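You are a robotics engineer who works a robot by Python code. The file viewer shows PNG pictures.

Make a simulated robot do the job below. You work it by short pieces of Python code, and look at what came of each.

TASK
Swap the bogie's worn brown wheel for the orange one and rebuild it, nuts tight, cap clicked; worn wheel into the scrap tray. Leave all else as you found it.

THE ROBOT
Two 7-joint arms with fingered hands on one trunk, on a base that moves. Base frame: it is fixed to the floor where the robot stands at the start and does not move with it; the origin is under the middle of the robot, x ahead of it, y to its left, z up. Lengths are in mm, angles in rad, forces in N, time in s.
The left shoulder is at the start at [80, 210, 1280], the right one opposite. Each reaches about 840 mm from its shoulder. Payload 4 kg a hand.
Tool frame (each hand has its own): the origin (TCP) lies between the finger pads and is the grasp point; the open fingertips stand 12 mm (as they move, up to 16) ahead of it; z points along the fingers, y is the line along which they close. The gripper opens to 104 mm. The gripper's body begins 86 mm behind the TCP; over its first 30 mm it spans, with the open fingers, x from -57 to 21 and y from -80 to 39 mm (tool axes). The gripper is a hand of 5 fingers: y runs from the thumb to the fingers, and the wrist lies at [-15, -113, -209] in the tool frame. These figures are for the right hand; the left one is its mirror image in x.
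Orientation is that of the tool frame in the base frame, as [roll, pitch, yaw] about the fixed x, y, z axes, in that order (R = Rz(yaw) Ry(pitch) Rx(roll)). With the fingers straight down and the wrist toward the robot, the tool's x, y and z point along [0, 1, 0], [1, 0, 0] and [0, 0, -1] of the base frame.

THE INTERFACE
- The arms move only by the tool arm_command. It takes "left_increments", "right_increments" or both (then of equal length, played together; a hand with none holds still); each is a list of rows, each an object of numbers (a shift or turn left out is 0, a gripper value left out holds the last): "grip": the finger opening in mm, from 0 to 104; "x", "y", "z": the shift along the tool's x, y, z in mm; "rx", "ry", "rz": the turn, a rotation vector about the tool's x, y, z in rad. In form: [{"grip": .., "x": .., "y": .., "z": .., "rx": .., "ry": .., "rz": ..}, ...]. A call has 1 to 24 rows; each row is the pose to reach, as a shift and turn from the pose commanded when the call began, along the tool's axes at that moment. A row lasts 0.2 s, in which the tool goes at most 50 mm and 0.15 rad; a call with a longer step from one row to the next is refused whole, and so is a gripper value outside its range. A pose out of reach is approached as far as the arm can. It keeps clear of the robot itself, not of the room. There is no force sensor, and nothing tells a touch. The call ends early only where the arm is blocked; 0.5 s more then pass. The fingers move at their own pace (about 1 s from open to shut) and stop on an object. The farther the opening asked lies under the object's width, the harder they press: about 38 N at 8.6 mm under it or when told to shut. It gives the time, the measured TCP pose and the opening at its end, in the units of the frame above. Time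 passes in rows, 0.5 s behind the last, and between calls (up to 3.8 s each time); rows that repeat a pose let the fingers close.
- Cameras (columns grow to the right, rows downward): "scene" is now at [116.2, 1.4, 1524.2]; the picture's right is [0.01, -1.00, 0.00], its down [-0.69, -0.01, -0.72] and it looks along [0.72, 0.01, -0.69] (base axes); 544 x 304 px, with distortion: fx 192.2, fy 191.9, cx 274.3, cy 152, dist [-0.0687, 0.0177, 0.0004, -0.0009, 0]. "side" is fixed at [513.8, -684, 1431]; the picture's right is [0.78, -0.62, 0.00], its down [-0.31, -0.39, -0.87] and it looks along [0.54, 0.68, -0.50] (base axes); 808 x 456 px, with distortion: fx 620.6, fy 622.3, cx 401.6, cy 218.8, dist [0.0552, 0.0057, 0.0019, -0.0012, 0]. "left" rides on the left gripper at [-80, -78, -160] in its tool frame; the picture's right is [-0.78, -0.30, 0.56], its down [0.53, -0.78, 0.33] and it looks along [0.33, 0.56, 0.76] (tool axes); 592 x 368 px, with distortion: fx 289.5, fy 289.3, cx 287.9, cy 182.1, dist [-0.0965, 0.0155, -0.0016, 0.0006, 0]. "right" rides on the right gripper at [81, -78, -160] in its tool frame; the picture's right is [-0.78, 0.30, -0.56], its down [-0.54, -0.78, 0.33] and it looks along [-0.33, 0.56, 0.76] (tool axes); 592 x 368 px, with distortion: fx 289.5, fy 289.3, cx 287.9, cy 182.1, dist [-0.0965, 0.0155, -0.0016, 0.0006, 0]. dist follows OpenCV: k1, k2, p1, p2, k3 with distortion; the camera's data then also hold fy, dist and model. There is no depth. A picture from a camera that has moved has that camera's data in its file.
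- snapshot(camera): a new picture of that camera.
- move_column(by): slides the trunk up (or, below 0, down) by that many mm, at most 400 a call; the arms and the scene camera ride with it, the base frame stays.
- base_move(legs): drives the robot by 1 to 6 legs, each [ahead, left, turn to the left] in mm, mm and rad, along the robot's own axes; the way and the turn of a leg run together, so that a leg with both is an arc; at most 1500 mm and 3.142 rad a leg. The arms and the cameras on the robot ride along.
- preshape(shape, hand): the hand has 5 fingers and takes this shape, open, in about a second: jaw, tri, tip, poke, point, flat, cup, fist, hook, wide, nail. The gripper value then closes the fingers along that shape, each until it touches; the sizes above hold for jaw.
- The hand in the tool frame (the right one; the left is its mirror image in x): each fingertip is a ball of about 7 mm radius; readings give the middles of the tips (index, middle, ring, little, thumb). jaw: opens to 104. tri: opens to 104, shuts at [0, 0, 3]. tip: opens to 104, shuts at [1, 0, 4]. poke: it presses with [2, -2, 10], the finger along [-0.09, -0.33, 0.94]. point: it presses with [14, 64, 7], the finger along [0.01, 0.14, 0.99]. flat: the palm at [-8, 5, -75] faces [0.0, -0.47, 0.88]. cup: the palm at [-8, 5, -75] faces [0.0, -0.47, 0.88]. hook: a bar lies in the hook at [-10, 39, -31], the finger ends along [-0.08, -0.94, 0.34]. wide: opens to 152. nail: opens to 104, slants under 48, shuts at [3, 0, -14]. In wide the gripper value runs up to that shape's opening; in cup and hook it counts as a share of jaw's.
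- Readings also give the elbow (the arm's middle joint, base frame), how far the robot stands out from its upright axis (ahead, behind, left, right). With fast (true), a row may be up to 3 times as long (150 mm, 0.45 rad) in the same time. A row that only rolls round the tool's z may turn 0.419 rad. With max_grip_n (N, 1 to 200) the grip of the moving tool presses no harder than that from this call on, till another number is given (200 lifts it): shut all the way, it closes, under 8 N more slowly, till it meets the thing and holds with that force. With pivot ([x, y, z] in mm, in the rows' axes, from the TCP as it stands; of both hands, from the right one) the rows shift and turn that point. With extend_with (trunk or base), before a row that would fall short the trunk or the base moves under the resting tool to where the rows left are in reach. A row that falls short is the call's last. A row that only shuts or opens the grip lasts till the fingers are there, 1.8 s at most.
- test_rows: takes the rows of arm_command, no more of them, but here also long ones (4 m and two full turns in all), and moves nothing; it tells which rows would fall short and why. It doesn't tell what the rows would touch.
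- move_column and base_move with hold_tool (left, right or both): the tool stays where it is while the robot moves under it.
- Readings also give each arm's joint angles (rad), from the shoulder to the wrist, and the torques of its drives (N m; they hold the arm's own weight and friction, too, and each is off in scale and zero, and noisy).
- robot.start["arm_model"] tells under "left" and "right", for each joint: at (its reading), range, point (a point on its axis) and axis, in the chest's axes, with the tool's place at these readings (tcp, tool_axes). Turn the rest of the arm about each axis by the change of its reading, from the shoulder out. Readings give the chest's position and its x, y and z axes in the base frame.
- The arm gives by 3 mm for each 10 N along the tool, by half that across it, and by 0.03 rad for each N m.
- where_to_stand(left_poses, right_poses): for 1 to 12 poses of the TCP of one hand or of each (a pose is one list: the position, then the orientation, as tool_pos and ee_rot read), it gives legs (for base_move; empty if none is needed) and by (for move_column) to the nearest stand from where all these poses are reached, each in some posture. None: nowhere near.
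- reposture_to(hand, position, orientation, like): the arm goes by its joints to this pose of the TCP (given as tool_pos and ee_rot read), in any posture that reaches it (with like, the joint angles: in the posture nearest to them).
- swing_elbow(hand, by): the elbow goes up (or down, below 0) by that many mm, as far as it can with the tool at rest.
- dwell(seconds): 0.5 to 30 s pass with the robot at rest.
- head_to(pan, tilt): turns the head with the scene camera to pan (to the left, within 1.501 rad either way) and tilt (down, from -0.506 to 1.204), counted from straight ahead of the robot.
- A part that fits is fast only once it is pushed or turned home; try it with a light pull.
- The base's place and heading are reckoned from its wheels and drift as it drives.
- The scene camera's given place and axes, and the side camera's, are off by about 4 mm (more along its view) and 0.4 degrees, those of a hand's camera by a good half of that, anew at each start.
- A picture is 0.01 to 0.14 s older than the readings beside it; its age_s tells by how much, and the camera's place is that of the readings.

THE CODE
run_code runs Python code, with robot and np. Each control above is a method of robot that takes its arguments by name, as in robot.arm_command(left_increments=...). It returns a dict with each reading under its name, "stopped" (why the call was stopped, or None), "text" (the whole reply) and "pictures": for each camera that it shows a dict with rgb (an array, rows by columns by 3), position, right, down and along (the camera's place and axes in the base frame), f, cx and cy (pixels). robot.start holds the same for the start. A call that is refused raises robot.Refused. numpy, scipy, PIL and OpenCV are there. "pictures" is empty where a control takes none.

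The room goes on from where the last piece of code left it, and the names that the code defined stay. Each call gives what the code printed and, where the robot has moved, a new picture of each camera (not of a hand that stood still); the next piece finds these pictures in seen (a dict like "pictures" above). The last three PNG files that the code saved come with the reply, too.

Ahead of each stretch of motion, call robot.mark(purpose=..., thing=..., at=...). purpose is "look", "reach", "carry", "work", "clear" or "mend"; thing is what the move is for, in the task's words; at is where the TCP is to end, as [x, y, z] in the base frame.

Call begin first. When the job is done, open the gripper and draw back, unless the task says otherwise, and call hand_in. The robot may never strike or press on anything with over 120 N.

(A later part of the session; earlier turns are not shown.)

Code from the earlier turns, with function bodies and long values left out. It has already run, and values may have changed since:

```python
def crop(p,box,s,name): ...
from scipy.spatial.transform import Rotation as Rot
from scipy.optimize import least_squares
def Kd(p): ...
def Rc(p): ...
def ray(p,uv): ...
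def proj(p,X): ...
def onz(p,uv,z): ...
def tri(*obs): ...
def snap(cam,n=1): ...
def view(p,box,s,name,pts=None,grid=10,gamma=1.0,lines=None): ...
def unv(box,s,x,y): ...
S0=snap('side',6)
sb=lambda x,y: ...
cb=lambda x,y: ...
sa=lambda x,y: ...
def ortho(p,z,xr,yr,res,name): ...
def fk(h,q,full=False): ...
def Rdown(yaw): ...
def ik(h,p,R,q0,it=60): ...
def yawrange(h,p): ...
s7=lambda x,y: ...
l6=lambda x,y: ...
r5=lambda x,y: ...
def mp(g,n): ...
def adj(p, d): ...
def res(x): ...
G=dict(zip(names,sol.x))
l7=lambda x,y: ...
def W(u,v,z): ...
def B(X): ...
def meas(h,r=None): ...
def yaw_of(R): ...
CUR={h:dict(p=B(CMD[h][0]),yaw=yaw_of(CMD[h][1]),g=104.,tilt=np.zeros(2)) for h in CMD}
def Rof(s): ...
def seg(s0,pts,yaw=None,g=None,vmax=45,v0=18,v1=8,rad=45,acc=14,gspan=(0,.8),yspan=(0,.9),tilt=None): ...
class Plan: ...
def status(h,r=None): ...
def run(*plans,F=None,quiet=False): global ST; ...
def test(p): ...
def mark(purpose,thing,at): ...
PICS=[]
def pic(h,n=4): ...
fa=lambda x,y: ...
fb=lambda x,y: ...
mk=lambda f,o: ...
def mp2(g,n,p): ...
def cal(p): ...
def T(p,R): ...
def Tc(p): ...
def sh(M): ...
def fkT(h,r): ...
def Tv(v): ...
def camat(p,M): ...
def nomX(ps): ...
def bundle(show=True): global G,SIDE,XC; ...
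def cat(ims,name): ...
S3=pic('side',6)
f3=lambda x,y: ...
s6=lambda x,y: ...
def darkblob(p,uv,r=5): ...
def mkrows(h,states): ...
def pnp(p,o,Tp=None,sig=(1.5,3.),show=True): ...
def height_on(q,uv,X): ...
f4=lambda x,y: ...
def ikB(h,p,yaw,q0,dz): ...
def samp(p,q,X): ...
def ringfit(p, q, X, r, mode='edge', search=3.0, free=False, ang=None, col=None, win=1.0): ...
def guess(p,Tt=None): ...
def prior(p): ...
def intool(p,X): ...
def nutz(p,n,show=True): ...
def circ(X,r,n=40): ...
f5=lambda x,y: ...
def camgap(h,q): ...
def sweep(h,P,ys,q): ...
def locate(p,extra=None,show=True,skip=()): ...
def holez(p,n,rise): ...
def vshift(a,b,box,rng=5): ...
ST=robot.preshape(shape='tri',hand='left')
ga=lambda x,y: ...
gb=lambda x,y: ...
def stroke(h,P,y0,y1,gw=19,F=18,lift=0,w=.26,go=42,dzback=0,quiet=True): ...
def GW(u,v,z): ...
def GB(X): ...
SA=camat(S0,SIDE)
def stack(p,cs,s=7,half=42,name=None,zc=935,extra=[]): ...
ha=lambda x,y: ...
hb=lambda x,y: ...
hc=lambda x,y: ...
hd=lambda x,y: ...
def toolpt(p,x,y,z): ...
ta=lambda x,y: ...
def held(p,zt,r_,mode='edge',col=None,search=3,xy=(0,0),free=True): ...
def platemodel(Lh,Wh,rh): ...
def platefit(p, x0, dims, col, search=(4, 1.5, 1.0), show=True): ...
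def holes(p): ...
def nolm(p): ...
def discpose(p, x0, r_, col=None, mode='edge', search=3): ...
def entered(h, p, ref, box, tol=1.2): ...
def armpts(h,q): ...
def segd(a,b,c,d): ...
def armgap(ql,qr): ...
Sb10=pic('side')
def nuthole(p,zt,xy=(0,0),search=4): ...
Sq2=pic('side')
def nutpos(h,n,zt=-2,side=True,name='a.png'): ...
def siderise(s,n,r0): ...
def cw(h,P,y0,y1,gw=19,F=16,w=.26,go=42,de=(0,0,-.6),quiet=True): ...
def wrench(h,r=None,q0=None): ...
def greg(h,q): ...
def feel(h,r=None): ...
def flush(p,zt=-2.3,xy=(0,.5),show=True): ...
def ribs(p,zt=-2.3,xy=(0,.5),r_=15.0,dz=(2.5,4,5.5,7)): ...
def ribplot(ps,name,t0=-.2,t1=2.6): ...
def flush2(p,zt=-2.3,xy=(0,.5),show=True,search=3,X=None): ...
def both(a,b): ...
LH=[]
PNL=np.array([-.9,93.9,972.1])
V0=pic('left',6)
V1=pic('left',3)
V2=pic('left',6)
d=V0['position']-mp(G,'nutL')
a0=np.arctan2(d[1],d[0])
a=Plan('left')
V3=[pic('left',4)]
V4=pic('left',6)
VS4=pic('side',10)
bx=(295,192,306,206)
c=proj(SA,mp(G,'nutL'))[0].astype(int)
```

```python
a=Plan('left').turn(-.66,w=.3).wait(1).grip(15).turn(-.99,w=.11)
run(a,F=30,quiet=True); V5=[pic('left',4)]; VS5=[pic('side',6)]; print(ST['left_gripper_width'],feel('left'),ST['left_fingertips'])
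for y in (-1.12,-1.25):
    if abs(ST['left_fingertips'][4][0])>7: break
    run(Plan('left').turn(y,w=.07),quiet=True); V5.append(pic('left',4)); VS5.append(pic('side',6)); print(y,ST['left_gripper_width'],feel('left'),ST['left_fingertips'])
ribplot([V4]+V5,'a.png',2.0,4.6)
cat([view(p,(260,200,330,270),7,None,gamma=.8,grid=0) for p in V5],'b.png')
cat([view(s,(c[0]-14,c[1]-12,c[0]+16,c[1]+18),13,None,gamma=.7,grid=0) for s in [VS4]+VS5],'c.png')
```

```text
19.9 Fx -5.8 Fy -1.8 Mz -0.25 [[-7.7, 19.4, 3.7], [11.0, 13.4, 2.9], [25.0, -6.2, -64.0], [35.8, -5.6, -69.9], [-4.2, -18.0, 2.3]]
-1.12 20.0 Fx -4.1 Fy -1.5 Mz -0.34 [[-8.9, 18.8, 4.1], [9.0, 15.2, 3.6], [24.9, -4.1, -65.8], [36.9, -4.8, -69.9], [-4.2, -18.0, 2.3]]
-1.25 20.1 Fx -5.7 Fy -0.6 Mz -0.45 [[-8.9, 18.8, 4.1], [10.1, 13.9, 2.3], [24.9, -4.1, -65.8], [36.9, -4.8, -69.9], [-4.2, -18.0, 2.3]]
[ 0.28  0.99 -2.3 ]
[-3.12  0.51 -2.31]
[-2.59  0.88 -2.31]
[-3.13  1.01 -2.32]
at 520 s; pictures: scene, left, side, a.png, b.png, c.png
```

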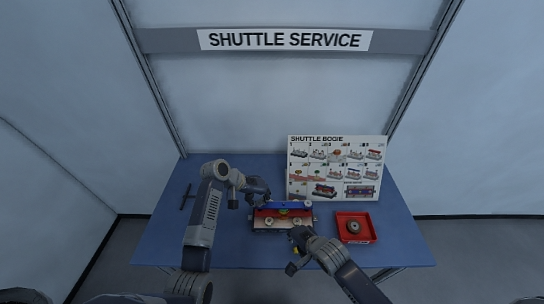

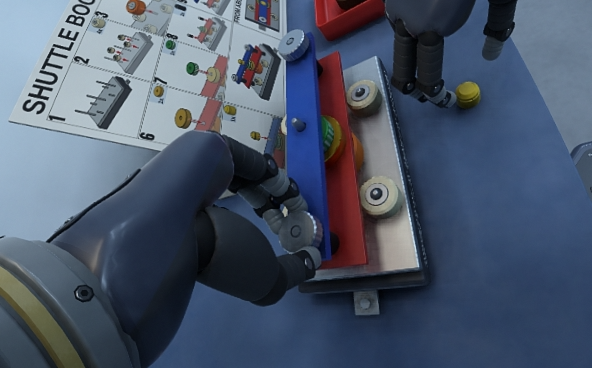

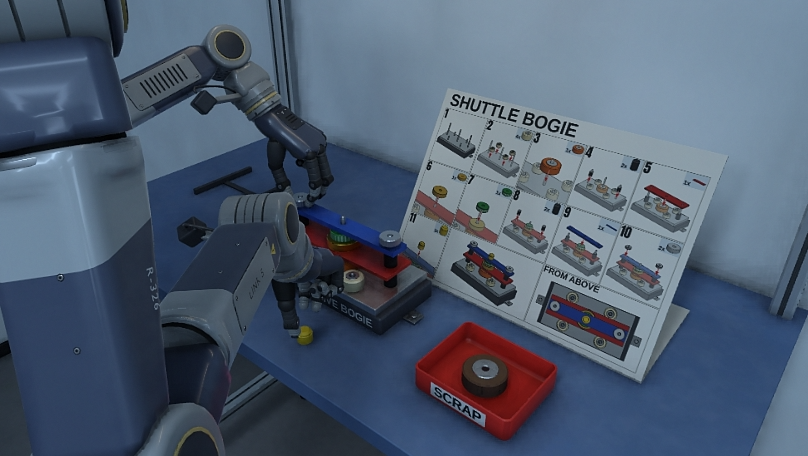

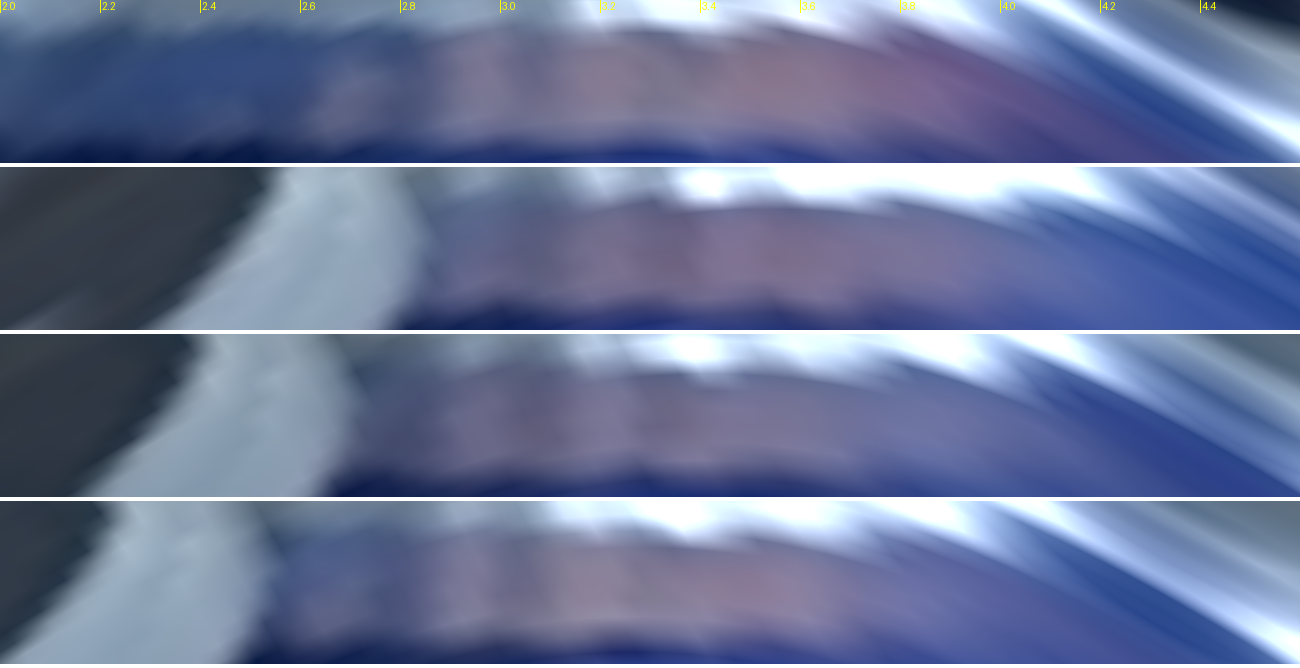

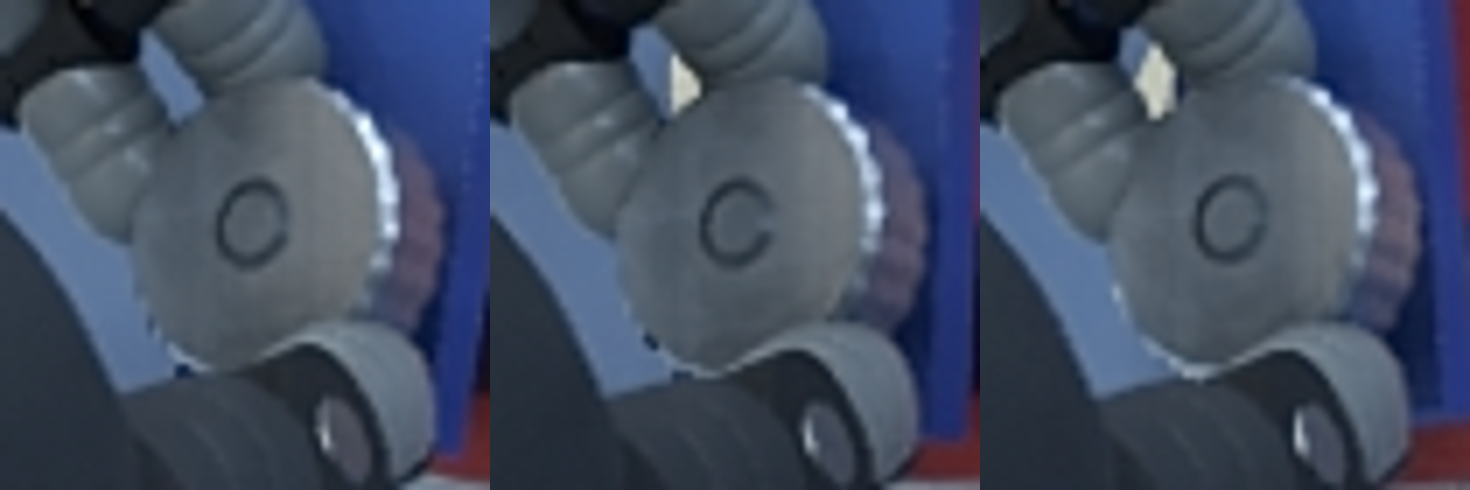

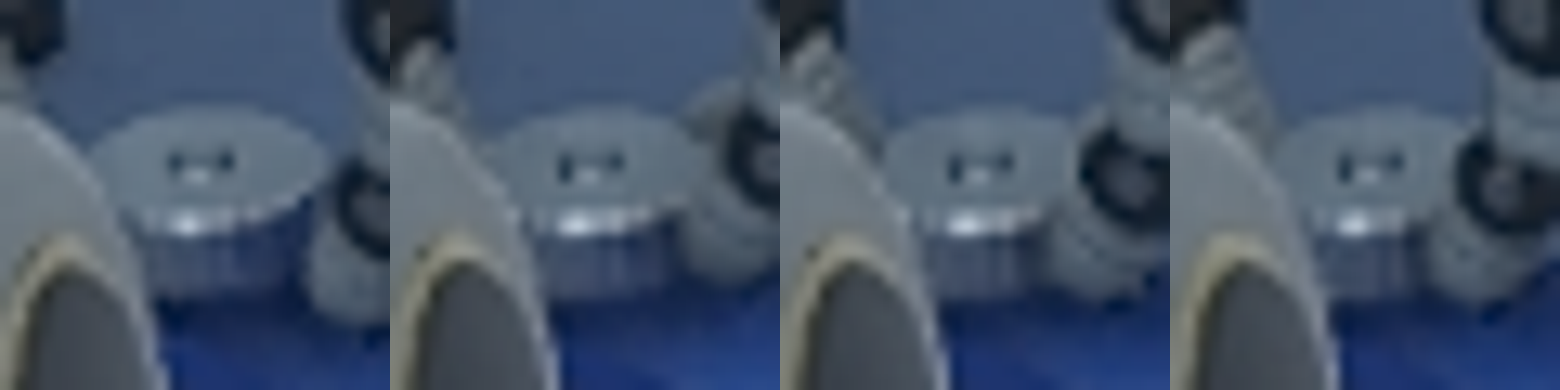

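```python
Rc0=nolm(pic('right'))
print(B(Rc0['Tt'][:3,3]))
f=held(Rc0,25.2,9.5,search=4); print(B(f['c']))
for i in (0,2,4,6,8): print(i,B(PICS[i]['tool'][0]),PICS[i]['tips'][[0,1,4]].tolist())
q=Rc0['fit']; C0=W(-135.5,-46,868.3)
cat([view(Rc0,(230,205,300,275),7,None,gamma=.8,grid=0,pts=f['pts'][::2]),view(PICS[0],(230,205,300,275),7,None,gamma=.8,grid=0),view(PICS[2],(250,190,320,260),7,None,gamma=.8,grid=0)],'a.png')
cat([view(PICS[i],(250,190,320,260),7,None,gamma=.8,grid=0) for i in (4,6,8)],'b.png')
Sc0=pic('side',6)
cat([view(S0,(327,203,357,235),16,None,gamma=.7,grid=5),view(Sc0,(327,203,357,235),16,None,gamma=.7,grid=5),view(Sb10,(290,320,320,352),16,None,gamma=.7,grid=5),],'c.png')
```

```text
[-135.79  -48.14  892.68]
held centre: tool [ 1.43  0.89 25.2 ] bogie [-132.23  -47.54  867.48] r 9.96 frac 0.49
[-135.63  -46.48  867.48]
0 [  -1.77   -1.96 1008.2 ] [[7.9, 30.8, 4.1], [-9.4, 31.4, 3.9], [0.0, -32.7, 2.7]]
2 [ -2.07  -1.49 973.3 ] [[8.2, 14.0, 4.0], [-9.4, 16.8, 3.0], [-0.8, -17.4, 2.2]]
4 [  -1.27   -0.64 1005.2 ] [[9.7, 17.1, 4.9], [-9.2, 8.8, 2.3], [-1.7, -9.7, 1.6]]
6 [-133.65  -50.8   862.4 ] [[7.7, 14.9, 3.9], [-9.1, 11.7, 2.9], [0.4, -14.2, 3.2]]
8 [-133.7   -50.58  862.8 ] [[8.0, 27.2, 4.0], [-9.4, 27.1, 3.9], [0.3, -28.6, 2.1]]
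at 520 s; pictures: a.png, b.png, c.png
```

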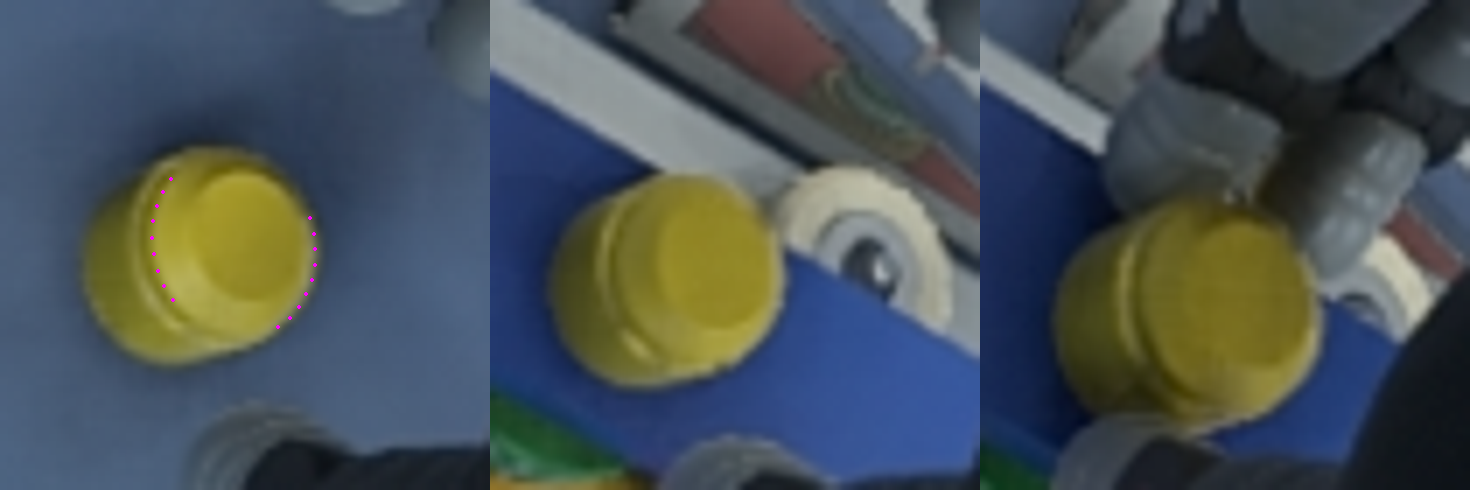

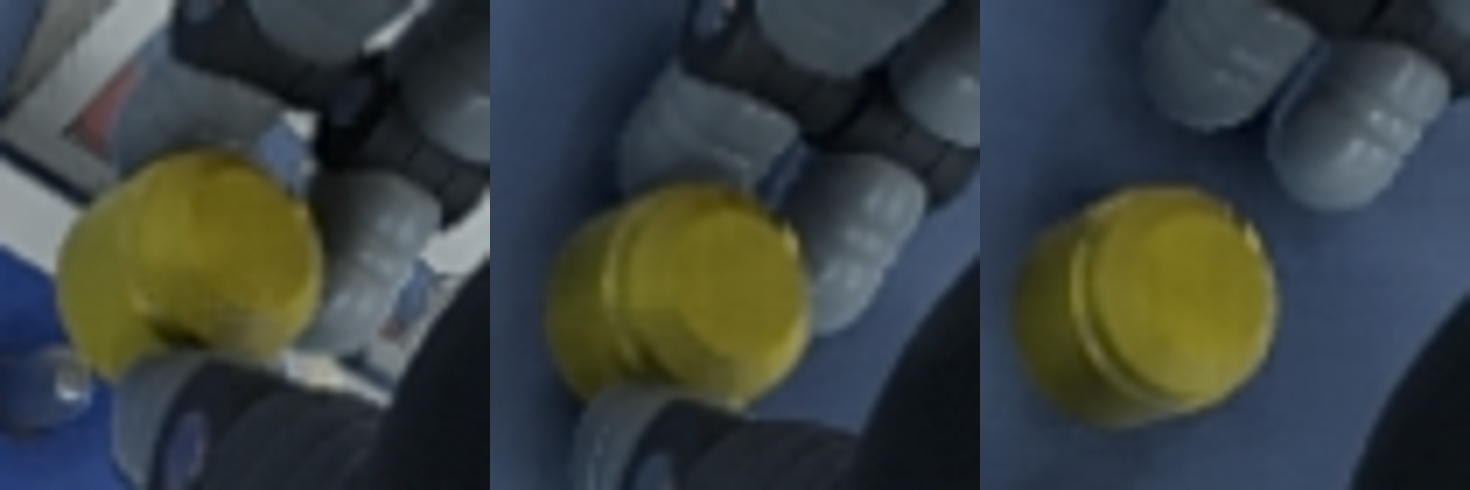

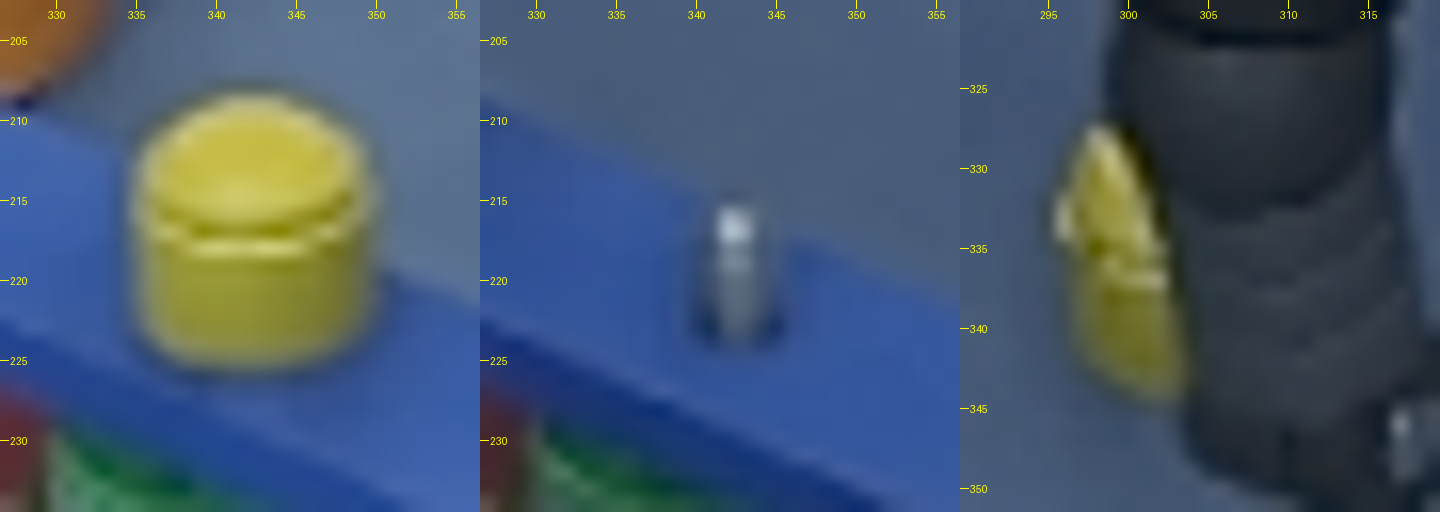

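```python
import cv2
from scipy.ndimage import gaussian_filter, label, zoom
def capedge(p,uv,R_=26):
    u0,v0=int(uv[0]),int(uv[1]); a=p['rgb'][v0-R_:v0+R_+1,u0-R_:u0+R_+1].astype(float)
    y=(np.minimum(a[...,0],a[...,1]*1.1)-a[...,2])/(a.sum(-1)/3+25); S=8
    Y=cv2.resize(y,None,fx=S,fy=S,interpolation=cv2.INTER_CUBIC); m=Y>.2; L,n=label(m); k=np.bincount(L[L>0]*1,weights=np.exp(-((np.argwhere(L>0)-Y.shape[0]/2)**2).sum(1)/(2*(8*S)**2))).argmax()
    cs,_=cv2.findContours((L==k).astype(np.uint8),cv2.RETR_EXTERNAL,cv2.CHAIN_APPROX_NONE); c=max(cs,key=len)[::4,0].astype(float)
    return (c+.5)/S-.5+[u0-R_,v0-R_]
def caphull(q,X,tilt,D):
    r,h,hs,rt=D; th=np.radians(np.arange(0,360,6.)); P=np.vstack([np.c_[a*np.cos(th),a*np.sin(th),z+0*th] for a,z in ((r-.6,-h),(r,-h+.6),(r,-hs-1),(r-.5,-hs),(rt,0))])
    P=Rot.from_rotvec([tilt[0],tilt[1],0]).apply(P)+X; uv=proj(q,P); return uv[cv2.convexHull(uv.astype(np.float32),returnPoints=False)[:,0]]
def sdist(H,E):
    T=np.roll(H,-1,0)-H; N=np.c_[T[:,1],-T[:,0]]; N/=np.linalg.norm(N,axis=1)[:,None]+1e-9; N*=np.sign(((H-H.mean(0))*N).sum(1))[:,None]
    return ((E[:,None]-H[None])*N[None]).sum(-1).max(1)
for p in (PICS[0],PICS[2]): locate(p,show=False)
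nolm(PICS[8]); XA=GW(0,0,980.5); XT=W(-135.6,-46.5,868)
obs=[(PICS[0]['fit'],capedge(PICS[0],proj(PICS[0]['fit'],XA-[0,0,7])[0]),0),(SA,capedge(S0,proj(SA,XA-[0,0,8])[0],13),0),(PICS[2]['fit'],capedge(PICS[2],proj(PICS[2]['fit'],XA-[0,0,7])[0]),0),
     (Rc0['fit'],capedge(Rc0,proj(Rc0['fit'],XT-[0,0,7])[0]),1),(PICS[8]['fit'],capedge(PICS[8],proj(PICS[8]['fit'],XT-[0,0,7])[0]),1)]
def r_(x): return np.concatenate([sdist(caphull(q,XA+x[:3] if k==0 else XT+x[3:6],(0,0),x[6:]),E) for q,E,k in obs]+[(x[6:]-[11,17.3,2.5,7.5])*.3,x[:2]*3,x[5:6]*3])
s=least_squares(r_,np.r_[np.zeros(6),11,17.3,2.5,7.5],loss='cauchy',f_scale=.3,diff_step=1e-3,x_scale=1); CD=s.x[6:]
print('seated top',GB(XA+s.x[:3]),'table',B(XT+s.x[3:6]),'dims',CD)
def capfit(views,X0,tilt=False,zfix=None,show=True):
    o=[(q,capedge(p,proj(q,X0-[0,0,7])[0],13 if q is SA else 26)) for p,q in views]
    f=lambda x:np.concatenate([sdist(caphull(q,X0+x[:3]-1,(x[3:]-1)*.01,CD),E) for q,E in o]+[(x[3:]-1)*(.02 if tilt else 100),(x[2:3]-1)*(zfix or .01)])
    s=least_squares(f,np.ones(5),loss='cauchy',f_scale=.3,diff_step=1e-2); X=X0+s.x[:3]-1; t=(s.x[3:]-1)*.01
    if show: print('cap top bogie',GB(X),'tilt',t.round(3),'inl %.2f'%(np.abs(s.fun)<.4).mean())
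    return X,t,[caphull(q,X,t,CD) for q,E in o],[E for q,E in o]
ims=[]
for (q,E,k),p in zip(obs,(PICS[0],S0,PICS[2],Rc0,PICS[8])):
    H=caphull(q,XA+s.x[:3] if k==0 else XT+s.x[3:6],(0,0),CD); c_=H.mean(0).astype(int); R_=12 if q is SA else 24
    ims.append(view(p,(c_[0]-R_,c_[1]-R_,c_[0]+R_,c_[1]+R_),156/R_,None,gamma=.8,grid=0,pts=E[::6],lines=[np.vstack([H,H[:1]])]))
cat(ims,'a.png')
XC0,_,_,_=capfit([(Rc0,Rc0['fit'])],XT+s.x[3:6],zfix=10); print(intool(Rc0,XC0))
print('seated, in tool at the first grasp',intool(PICS[2],XA+s.x[:3]))
```

```text
seated top [  0.07   0.31 981.6 ] table [-134.04  -46.95  867.11] dims [10.69 17.98  3.33  7.54]
cap top bogie [-130.52  -48.12  867.12] tilt [-0.  0.] inl 0.65
[ 0.16  2.17 25.55]
seated, in tool at the first grasp [ 1.74 -0.37 -9.53]
at 520 s; pictures: a.png
```

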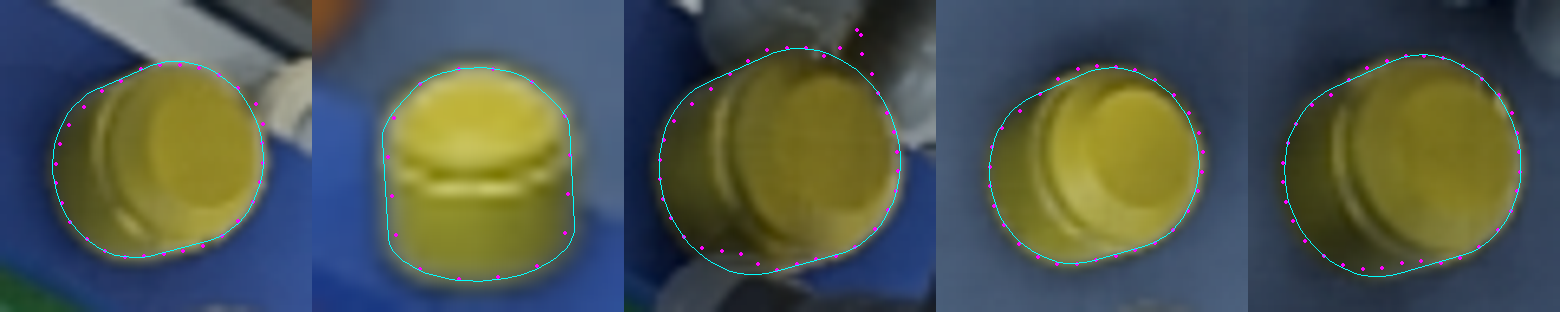

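```python
LEND=np.array([-110.,230,1020])
mark('clear','nuts',LEND)
run(Plan('left').grip(42),quiet=True)
CPICK=np.array([-134.2,-47.0,862.6])
mark('reach','cap',CPICK)
L0=CUR['left']['p']
a=Plan('left').to(L0+[0,0,48],LEND,yaw=-.9,g=50,rad=28,vmax=35,v0=12,v1=10,acc=10,gspan=(.4,.9))
b=Plan('right').wait(max(0,len(a.rows)-7)).to(CPICK,vmax=8,v0=6,v1=3,acc=2).wait(1)
b.wait(max(0,len(a.rows)-len(b.rows))).grip(8)
run(a,b,F=8)
Rc1=nolm(pic('right')); X,t,H,E=capfit([(Rc1,Rc1['fit'])],toolpt(Rc1,.3,.8,-5),zfix=10); print(intool(Rc1,X))
view(Rc1,(245,190,325,270),8,'a.png',gamma=.8,grid=0,pts=E[0][::6],lines=[np.vstack([H[0],H[0][:1]])])
```

```text
left at [-111.37  230.54 1020.4 ] err [-1.37  0.54  0.4 ] yaw -0.9 roterr mrad [-2.65 -0.83  0.2 ] w 47.9 t 525.1
   tips [[-9.1, 32.4, 4.2], [9.1, 31.3, 3.6], [25.3, -7.2, -56.6], [35.2, -8.2, -61.5], [-0.1, -33.2, 3.0]] 
   q [0.115, 0.11, 0.236, 1.963, 0.599, -1.791, -1.026] tq [-0.25, 5.65, 0.19, 5.06, 0.72, 0.4, 0.07] chest z 1369.4
right at [-134.24  -47.9   863.8 ] err [-0.04 -0.9   1.2 ] yaw 0.45 roterr mrad [-1.16  0.1  -2.8 ] w 17.8 t 525.1
   tips [[9.1, 15.0, 2.2], [-8.9, 14.3, 2.8], [-24.6, -7.3, -59.9], [-36.0, -8.4, -66.7], [-0.2, -15.2, 1.9]] 
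   q [-1.22, -0.34, 0.62, 1.721, 0.073, -0.805, 0.202] tq [-0.29, 0.33, 1.23, 6.02, -0.14, 0.86, -0.02] chest z 1369.4
cap top bogie [-129.49  -47.76  868.4 ] tilt [-0. -0.] inl 0.40
[-0.03  2.51 -5.  ]
at 525 s; pictures: scene, right, left, side, a.png
```

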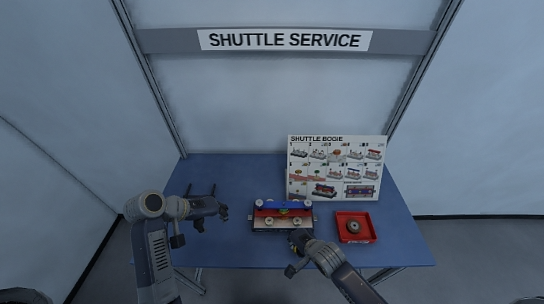

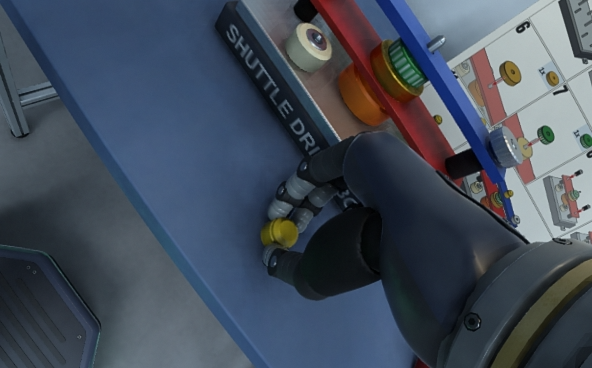

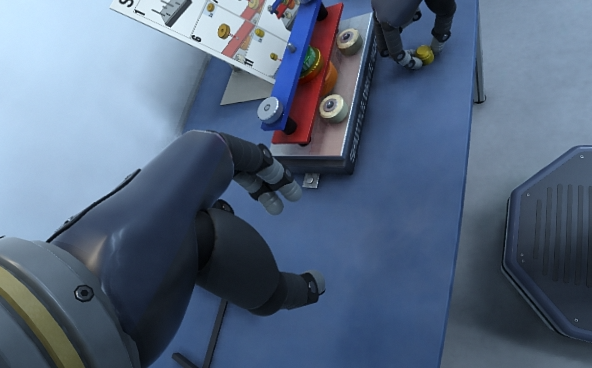

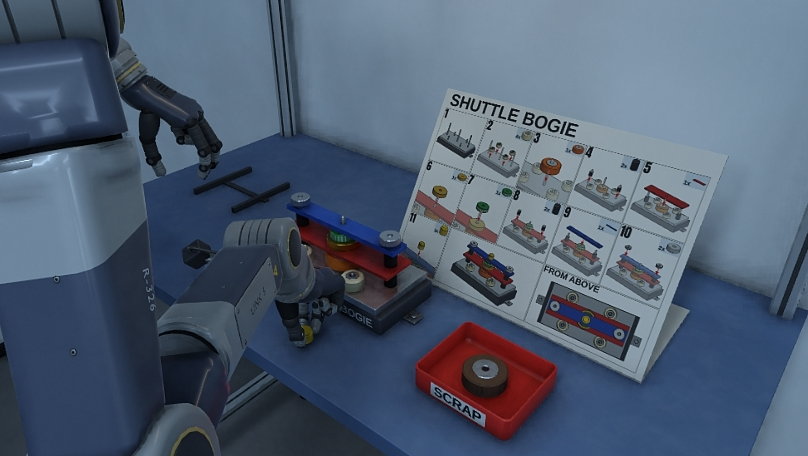

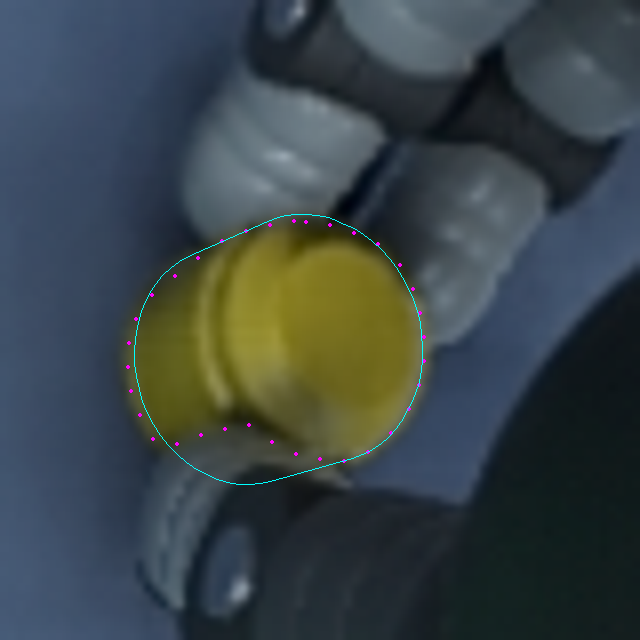

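```python
Lc1=nolm(pic('left',6)); Sc1=pic('side',6)
X,t,H,E=capfit([(Rc1,Rc1['fit'])],toolpt(Rc1,.3,1.5,-4),tilt=True,zfix=.3); print(intool(Rc1,X),'tilt in tool',Rc1['Tt'][:3,:3].T@np.r_[t,0])
def caplines(q,X,t):
    R_=Rot.from_rotvec([t[0],t[1],0]); th=np.radians(np.arange(0,361,10.))
    return [proj(q,R_.apply(np.c_[a*np.cos(th),a*np.sin(th),z+0*th])+X) for a,z in ((CD[3]-.5,0),(CD[0]-.2,-5.8))]
p8=PICS[8]; X8,t8,H8,E8=capfit([(p8,p8['fit'])],XC0,tilt=True,zfix=.3)
cat([view(Rc1,(250,200,310,260),9,None,gamma=.7,grid=0,lines=[np.vstack([H[0],H[0][:1]])]+caplines(Rc1['fit'],X,t)),view(p8,(245,200,305,260),9,None,gamma=.7,grid=0,lines=[np.vstack([H8[0],H8[0][:1]])]+caplines(p8['fit'],X8,t8)),view(Lc1,(404,35,444,75),13.5,None,gamma=.7,grid=0,lines=caplines(Lc1['fit'],X,(0,0)))],'a.png')
cat([view(Sc1,(288,318,324,354),15,None,gamma=.7,grid=0),view(Sq2,(288,318,324,354),15,None,gamma=.7,grid=0)],'b.png')
```

```text
cap top bogie [-129.13  -48.09  867.12] tilt [ 0.02 -0.07] inl 0.47
[-0.48  2.69 -3.73] tilt in tool [-0.06 -0.03  0.  ]
cap top bogie [-133.26  -45.45  869.83] tilt [-0.07 -0.13] inl 0.78
at 525 s; pictures: a.png, b.png
```

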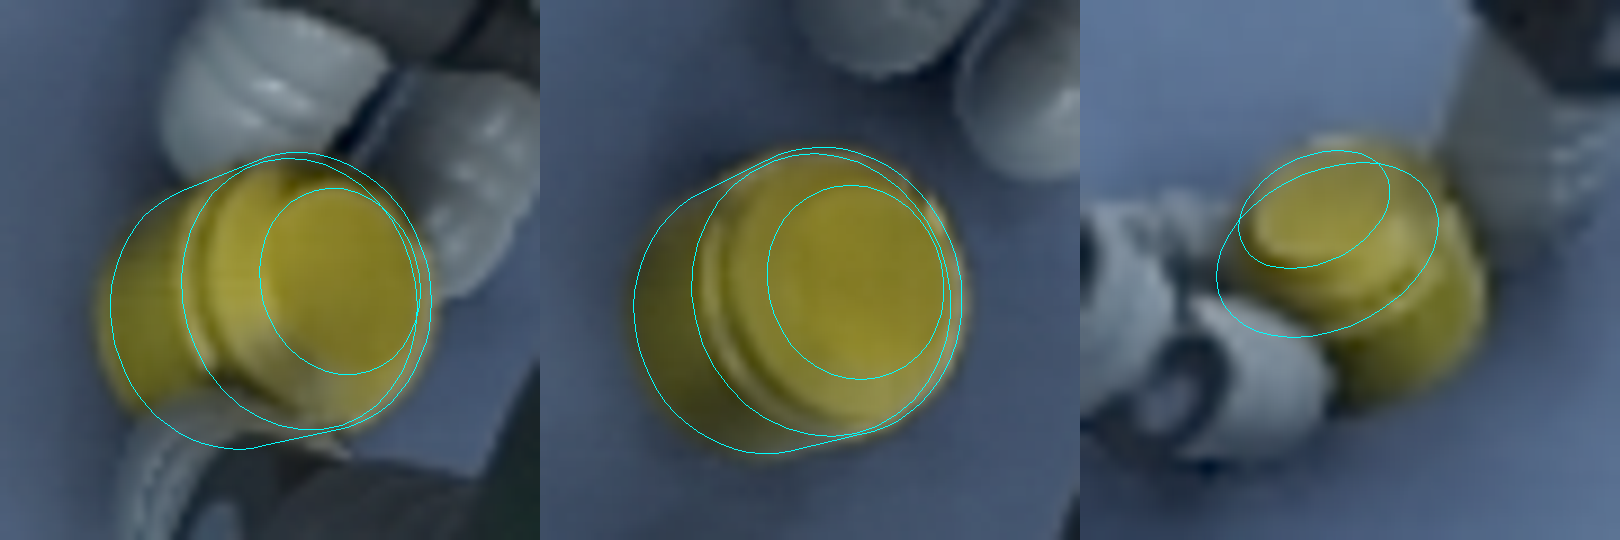

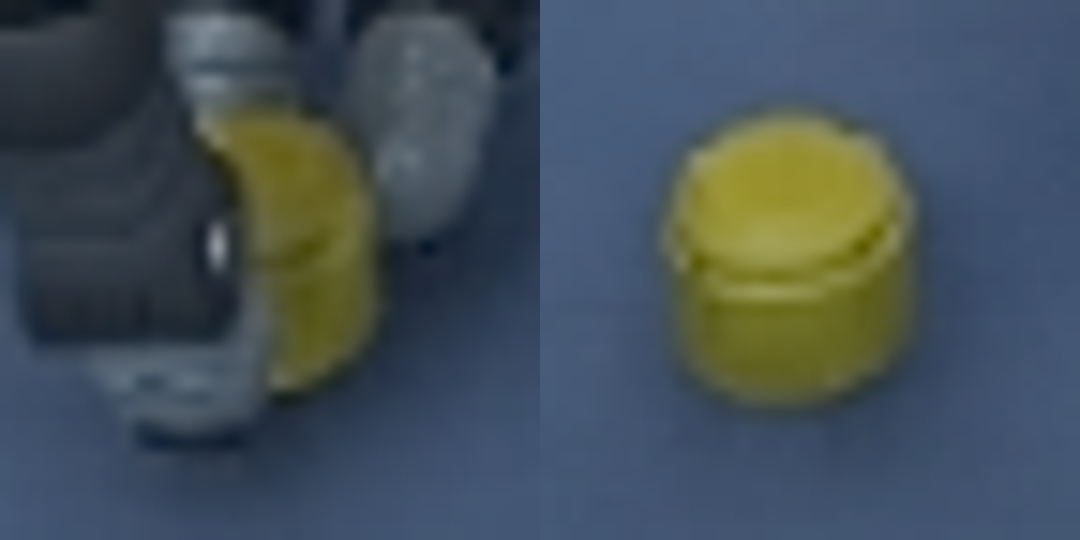

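```python
CH=np.array([-3.1,-1.0,992.])
mark('carry','cap',(CH[0],CH[1],980))
run(Plan('right').to(CPICK+[0,0,150],CH+[-6,0,18],CH,yaw=0,rad=(70,12),v0=12,v1=4,acc=10,yspan=(.2,.85)).wait(1))
Rc2=pic('right',5); locate(Rc2); Sc2=pic('side',8); Lc2=pic('left',6); locate(Lc2)
X,t,H,E=capfit([(Rc2,Rc2['fit']),(Sc2,SA),(Lc2,Lc2['fit'])],toolpt(Rc2,0,2,-3.7),tilt=True,zfix=.3); print(intool(Rc2,X))
ax=lambda q:[proj(q,np.array([GW(0,0,960),GW(0,0,1005)]))]
cl=proj(Lc2['fit'],X-[0,0,12])[0].astype(int)
cat([view(Rc2,(245,200,310,265),8,None,gamma=.7,grid=0,lines=[np.vstack([H[0],H[0][:1]])]+ax(Rc2['fit'])),view(Sc2,(322,190,362,230),13,None,gamma=.7,grid=0,lines=[np.vstack([H[1],H[1][:1]])]+ax(SA)),view(Lc2,(cl[0]-20,cl[1]-20,cl[0]+20,cl[1]+20),13,None,gamma=.7,grid=0,lines=[np.vstack([H[2],H[2][:1]])]+ax(Lc2['fit']))],'a.png')
```

```text
right at [ -5.26  -0.17 993.2 ] err [-2.16  0.83  1.2 ] yaw 0.0 roterr mrad [-2.   -2.59  0.21] w 16.0 t 527.4
   tips [[9.2, 13.4, 4.5], [-8.9, 14.3, 2.8], [-25.0, -3.6, -66.6], [-37.9, -6.0, -70.7], [0.2, -15.1, 1.4]] 
   q [-1.087, 0.401, 0.771, 1.62, -0.452, -1.272, 0.25] tq [-0.79, 7.28, -1.94, 5.73, -0.13, 0.92, 0.04] chest z 1370.2
pnp tool at [ -5.39  -0.18 993.07] res px {'rollL': [-0.0, -0.1], 'rollR': [0.0, 0.0]}
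pnp tool at [-112.66  230.58 1020.73] res px {'rollL': [0.1, -0.1]}
cap top bogie [ -0.82  -0.79 999.76] tilt [ 0.07 -0.03] inl 0.43
[ 0.21  1.25 -6.68]
at 527 s; pictures: scene, right, side, a.png
```

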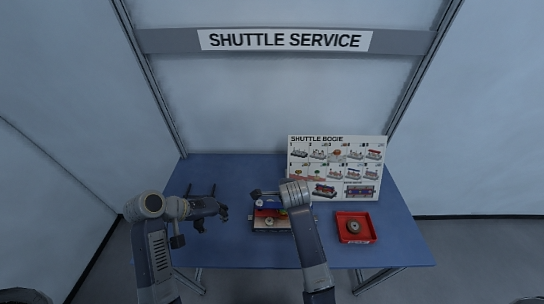

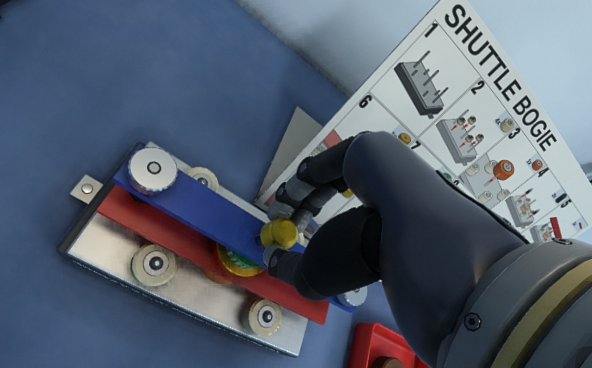

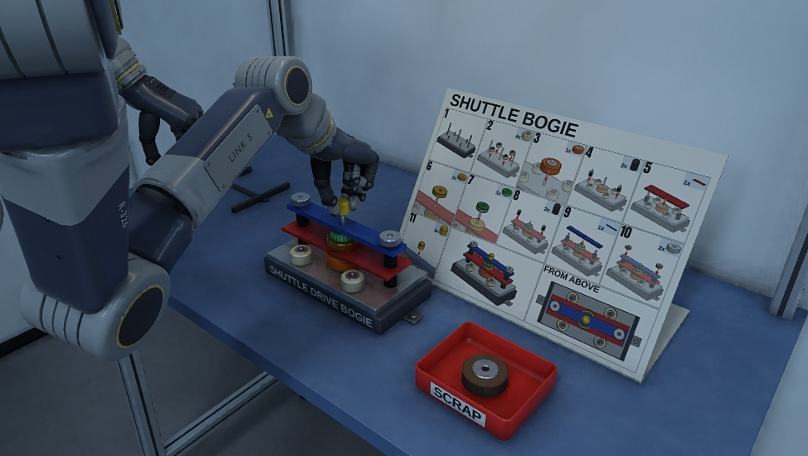

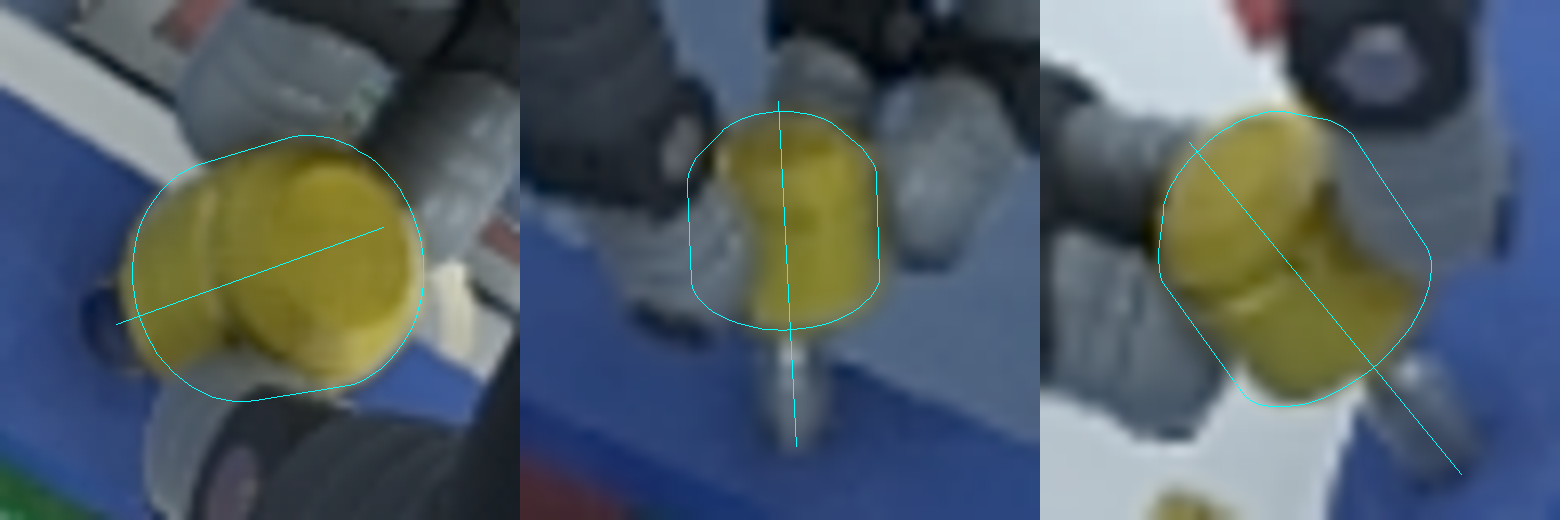

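```python
def locate2(p):
    q=locate(p,show=False); ex={}
    for n in ('nutL','nutR'):
        X=mp(G,n); uv=proj(q,X)[0]
        if 5<uv[0]<587 and 5<uv[1]<363:
            f=ringfit(p,q,X,3.7,'dark',search=3)
            if f['frac']>.6: ex[n]=f['uv']
    return locate(p,extra=ex)
locate2(Lc2); locate2(Rc2)
X,t,H,E=capfit([(Rc2,Rc2['fit']),(Sc2,SA),(Lc2,Lc2['fit'])],toolpt(Rc2,0,2,-6),tilt=True,zfix=.1); print(intool(Rc2,X),'bottom',GB(X+Rot.from_rotvec([t[0],t[1],0]).apply([0,0,-18])))
X_,_,H_,_=capfit([(Rc2,Rc2['fit']),(Sc2,SA),(Lc2,Lc2['fit'])],toolpt(Rc2,0,2,-6),tilt=False,zfix=.1)
def axl(q): return [proj(q,np.array([GW(0,0,960),GW(0,0,1005)])),proj(q,circ(GW(0,0,960.8),4.9)),proj(q,circ(GW(0,0,970),4))]
cl=proj(Lc2['fit'],X-[0,0,18])[0].astype(int)
cat([view(Lc2,(cl[0]-22,cl[1]-22,cl[0]+22,cl[1]+22),16,None,gamma=.7,grid=0,lines=[np.vstack([H[2],H[2][:1]])]+axl(Lc2['fit'])),view(Lc2,(cl[0]-22,cl[1]-22,cl[0]+22,cl[1]+22),16,None,gamma=.7,grid=0)],'a.png')
cat([view(Sc2,(325,194,361,230),19,None,gamma=.7,grid=0,lines=[np.vstack([H[1],H[1][:1]])]+axl(SA)),view(Rc2,(248,205,305,262),12,None,gamma=.7,grid=0,lines=[np.vstack([H[0],H[0][:1]])]+axl(Rc2['fit']))],'b.png')
```

```text
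pnp tool at [-112.66  230.58 1020.73] res px {'rollL': [0.1, -0.1]}
pnp tool at [ -5.34  -0.02 993.71] res px {'nutL': [0.1, -0.3], 'rollL': [0.0, 0.2], 'rollR': [-0.1, 0.1]}
cap top bogie [  0.68  -0.23 999.83] tilt [-0.04  0.11] inl 0.41
[ 0.62  2.7  -6.13] bottom [ -1.37  -0.52 981.95]
cap top bogie [ -0.25  -0.39 999.84] tilt [0. 0.] inl 0.40
at 527 s; pictures: a.png, b.png
```

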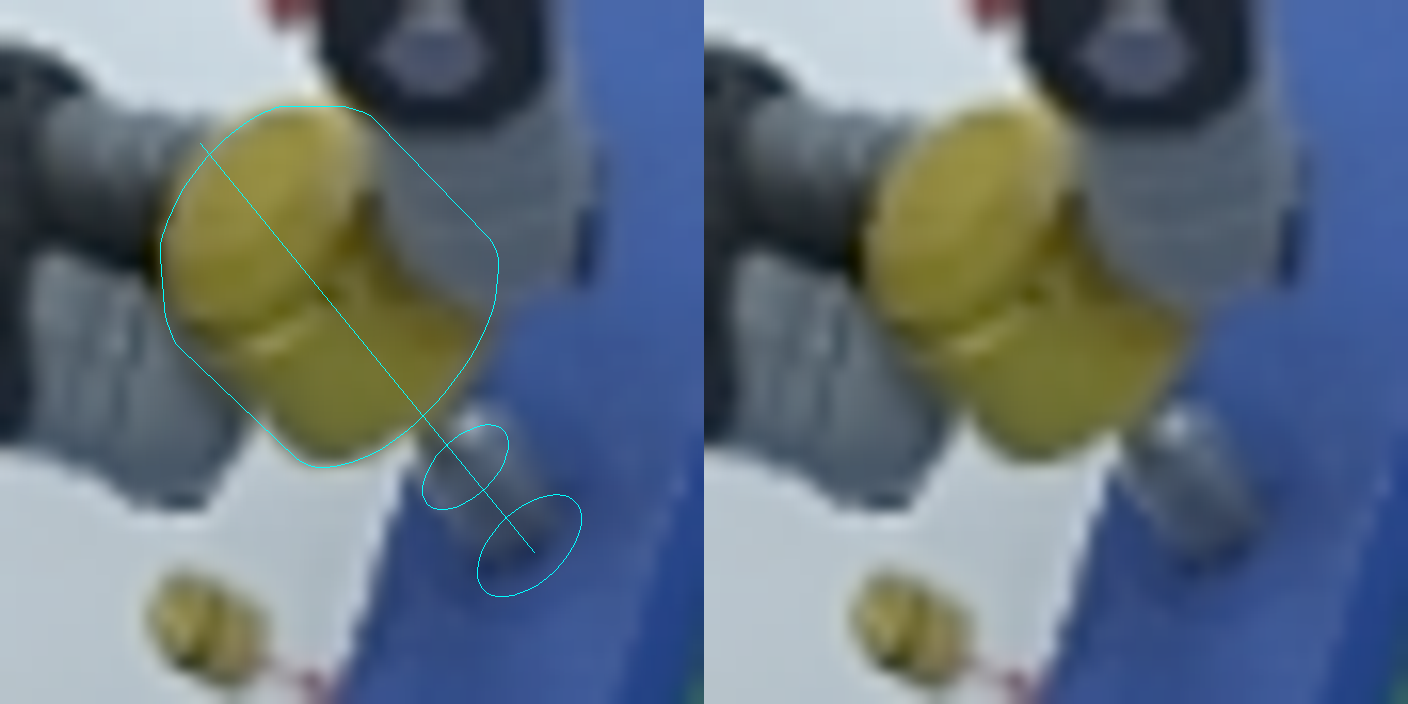

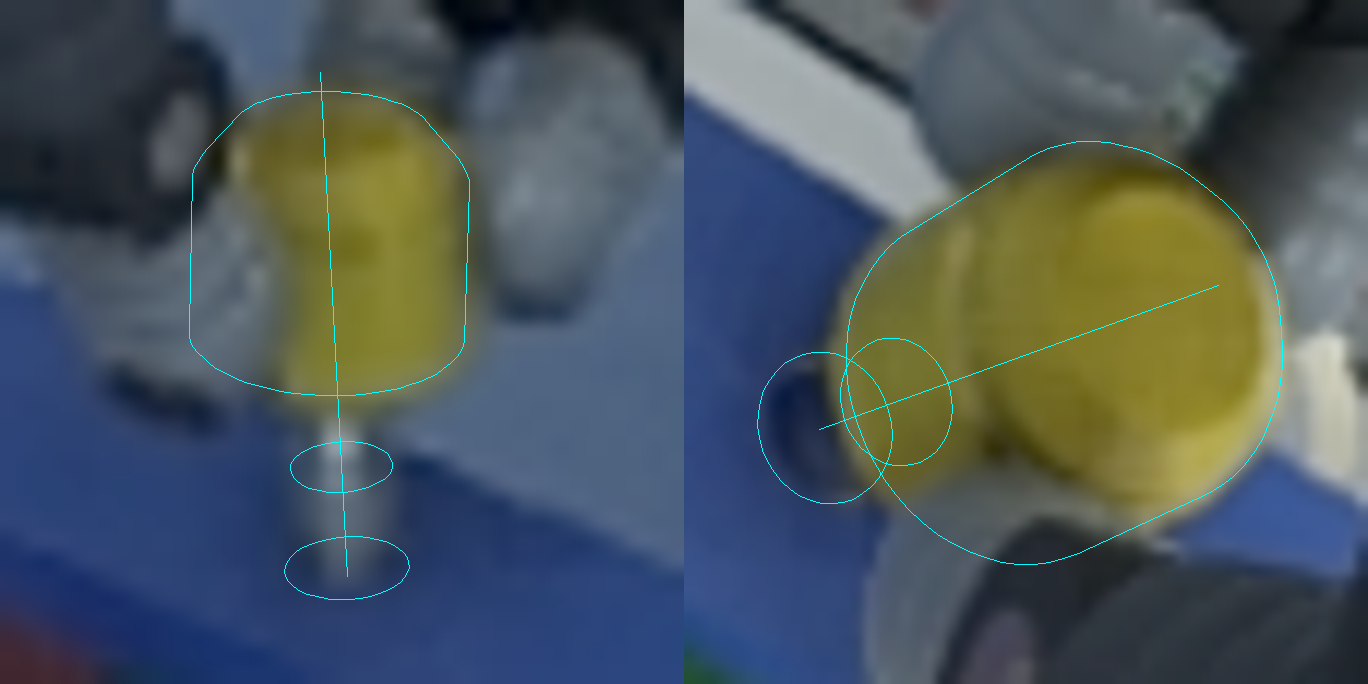

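```python
def capnow(z0,name='a.png'):
    r=pic('right',4); locate2(r); s=pic('side',6); l=pic('left',4); locate(l,show=False)
    X,t,H,E=capfit([(r,r['fit']),(s,SA),(l,l['fit'])],GW(0,0,z0),tilt=False,zfix=.02); print('in tool',intool(r,X),'above seat %.1f'%(X[2]-981.6),feel('right'),ST['right_joint torques'])
    cl=proj(l['fit'],GW(0,0,975))[0].astype(int); seat=lambda q:[np.vstack([h_:=caphull(q,GW(0.07,.31,981.6),(0,0),CD),h_[:1]])]
    cat([view(r,(245,195,310,260),8,None,gamma=.7,grid=0,lines=seat(r['fit'])),view(s,(322,197,362,237),13,None,gamma=.7,grid=0,lines=seat(SA)),view(l,(cl[0]-20,cl[1]-20,cl[0]+20,cl[1]+20),13,None,gamma=.7,grid=0,lines=seat(l['fit']))],name)
    return r,s,l
CH2=CH+[.1,.3,0]
run(Plan('right').to(CH2+[0,0,-3],CH2+[0,0,-15],vmax=2.5,v0=2,v1=1.5,acc=.5,rad=1))
Rc3,Sc3,Lc3=capnow(984.8)
```

```text
right at [ -3.37   0.03 978.4 ] err [-0.37  0.73  1.4 ] yaw 0.0 roterr mrad [-2.   -3.59  2.21] w 16.0 t 529.2
   tips [[9.2, 13.4, 4.5], [-8.9, 14.3, 2.8], [-25.0, -3.6, -66.6], [-37.9, -6.0, -70.7], [0.2, -15.1, 1.4]] 
   q [-1.089, 0.379, 0.773, 1.585, -0.443, -1.225, 0.271] tq [-0.23, 7.25, -1.48, 5.09, -0.13, 0.98, 0.04] chest z 1370.2
pnp tool at [ -4.31   0.6  977.92] res px {'nutL': [-0.2, -0.2], 'nutR': [-0.0, 0.1], 'rollL': [0.1, 0.1], 'rollR': [0.0, -0.0]}
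cap top bogie [  0.44   0.24 983.99] tilt [-0. -0.] inl 0.47
in tool [ 0.46  1.44 -6.07] above seat 2.4 Fx 0.6 Fy 0.6 Mz -0.00 [-0.23, 7.25, -1.48, 5.09, -0.13, 0.98, 0.04]
at 529 s; pictures: scene, right, side, a.png
```

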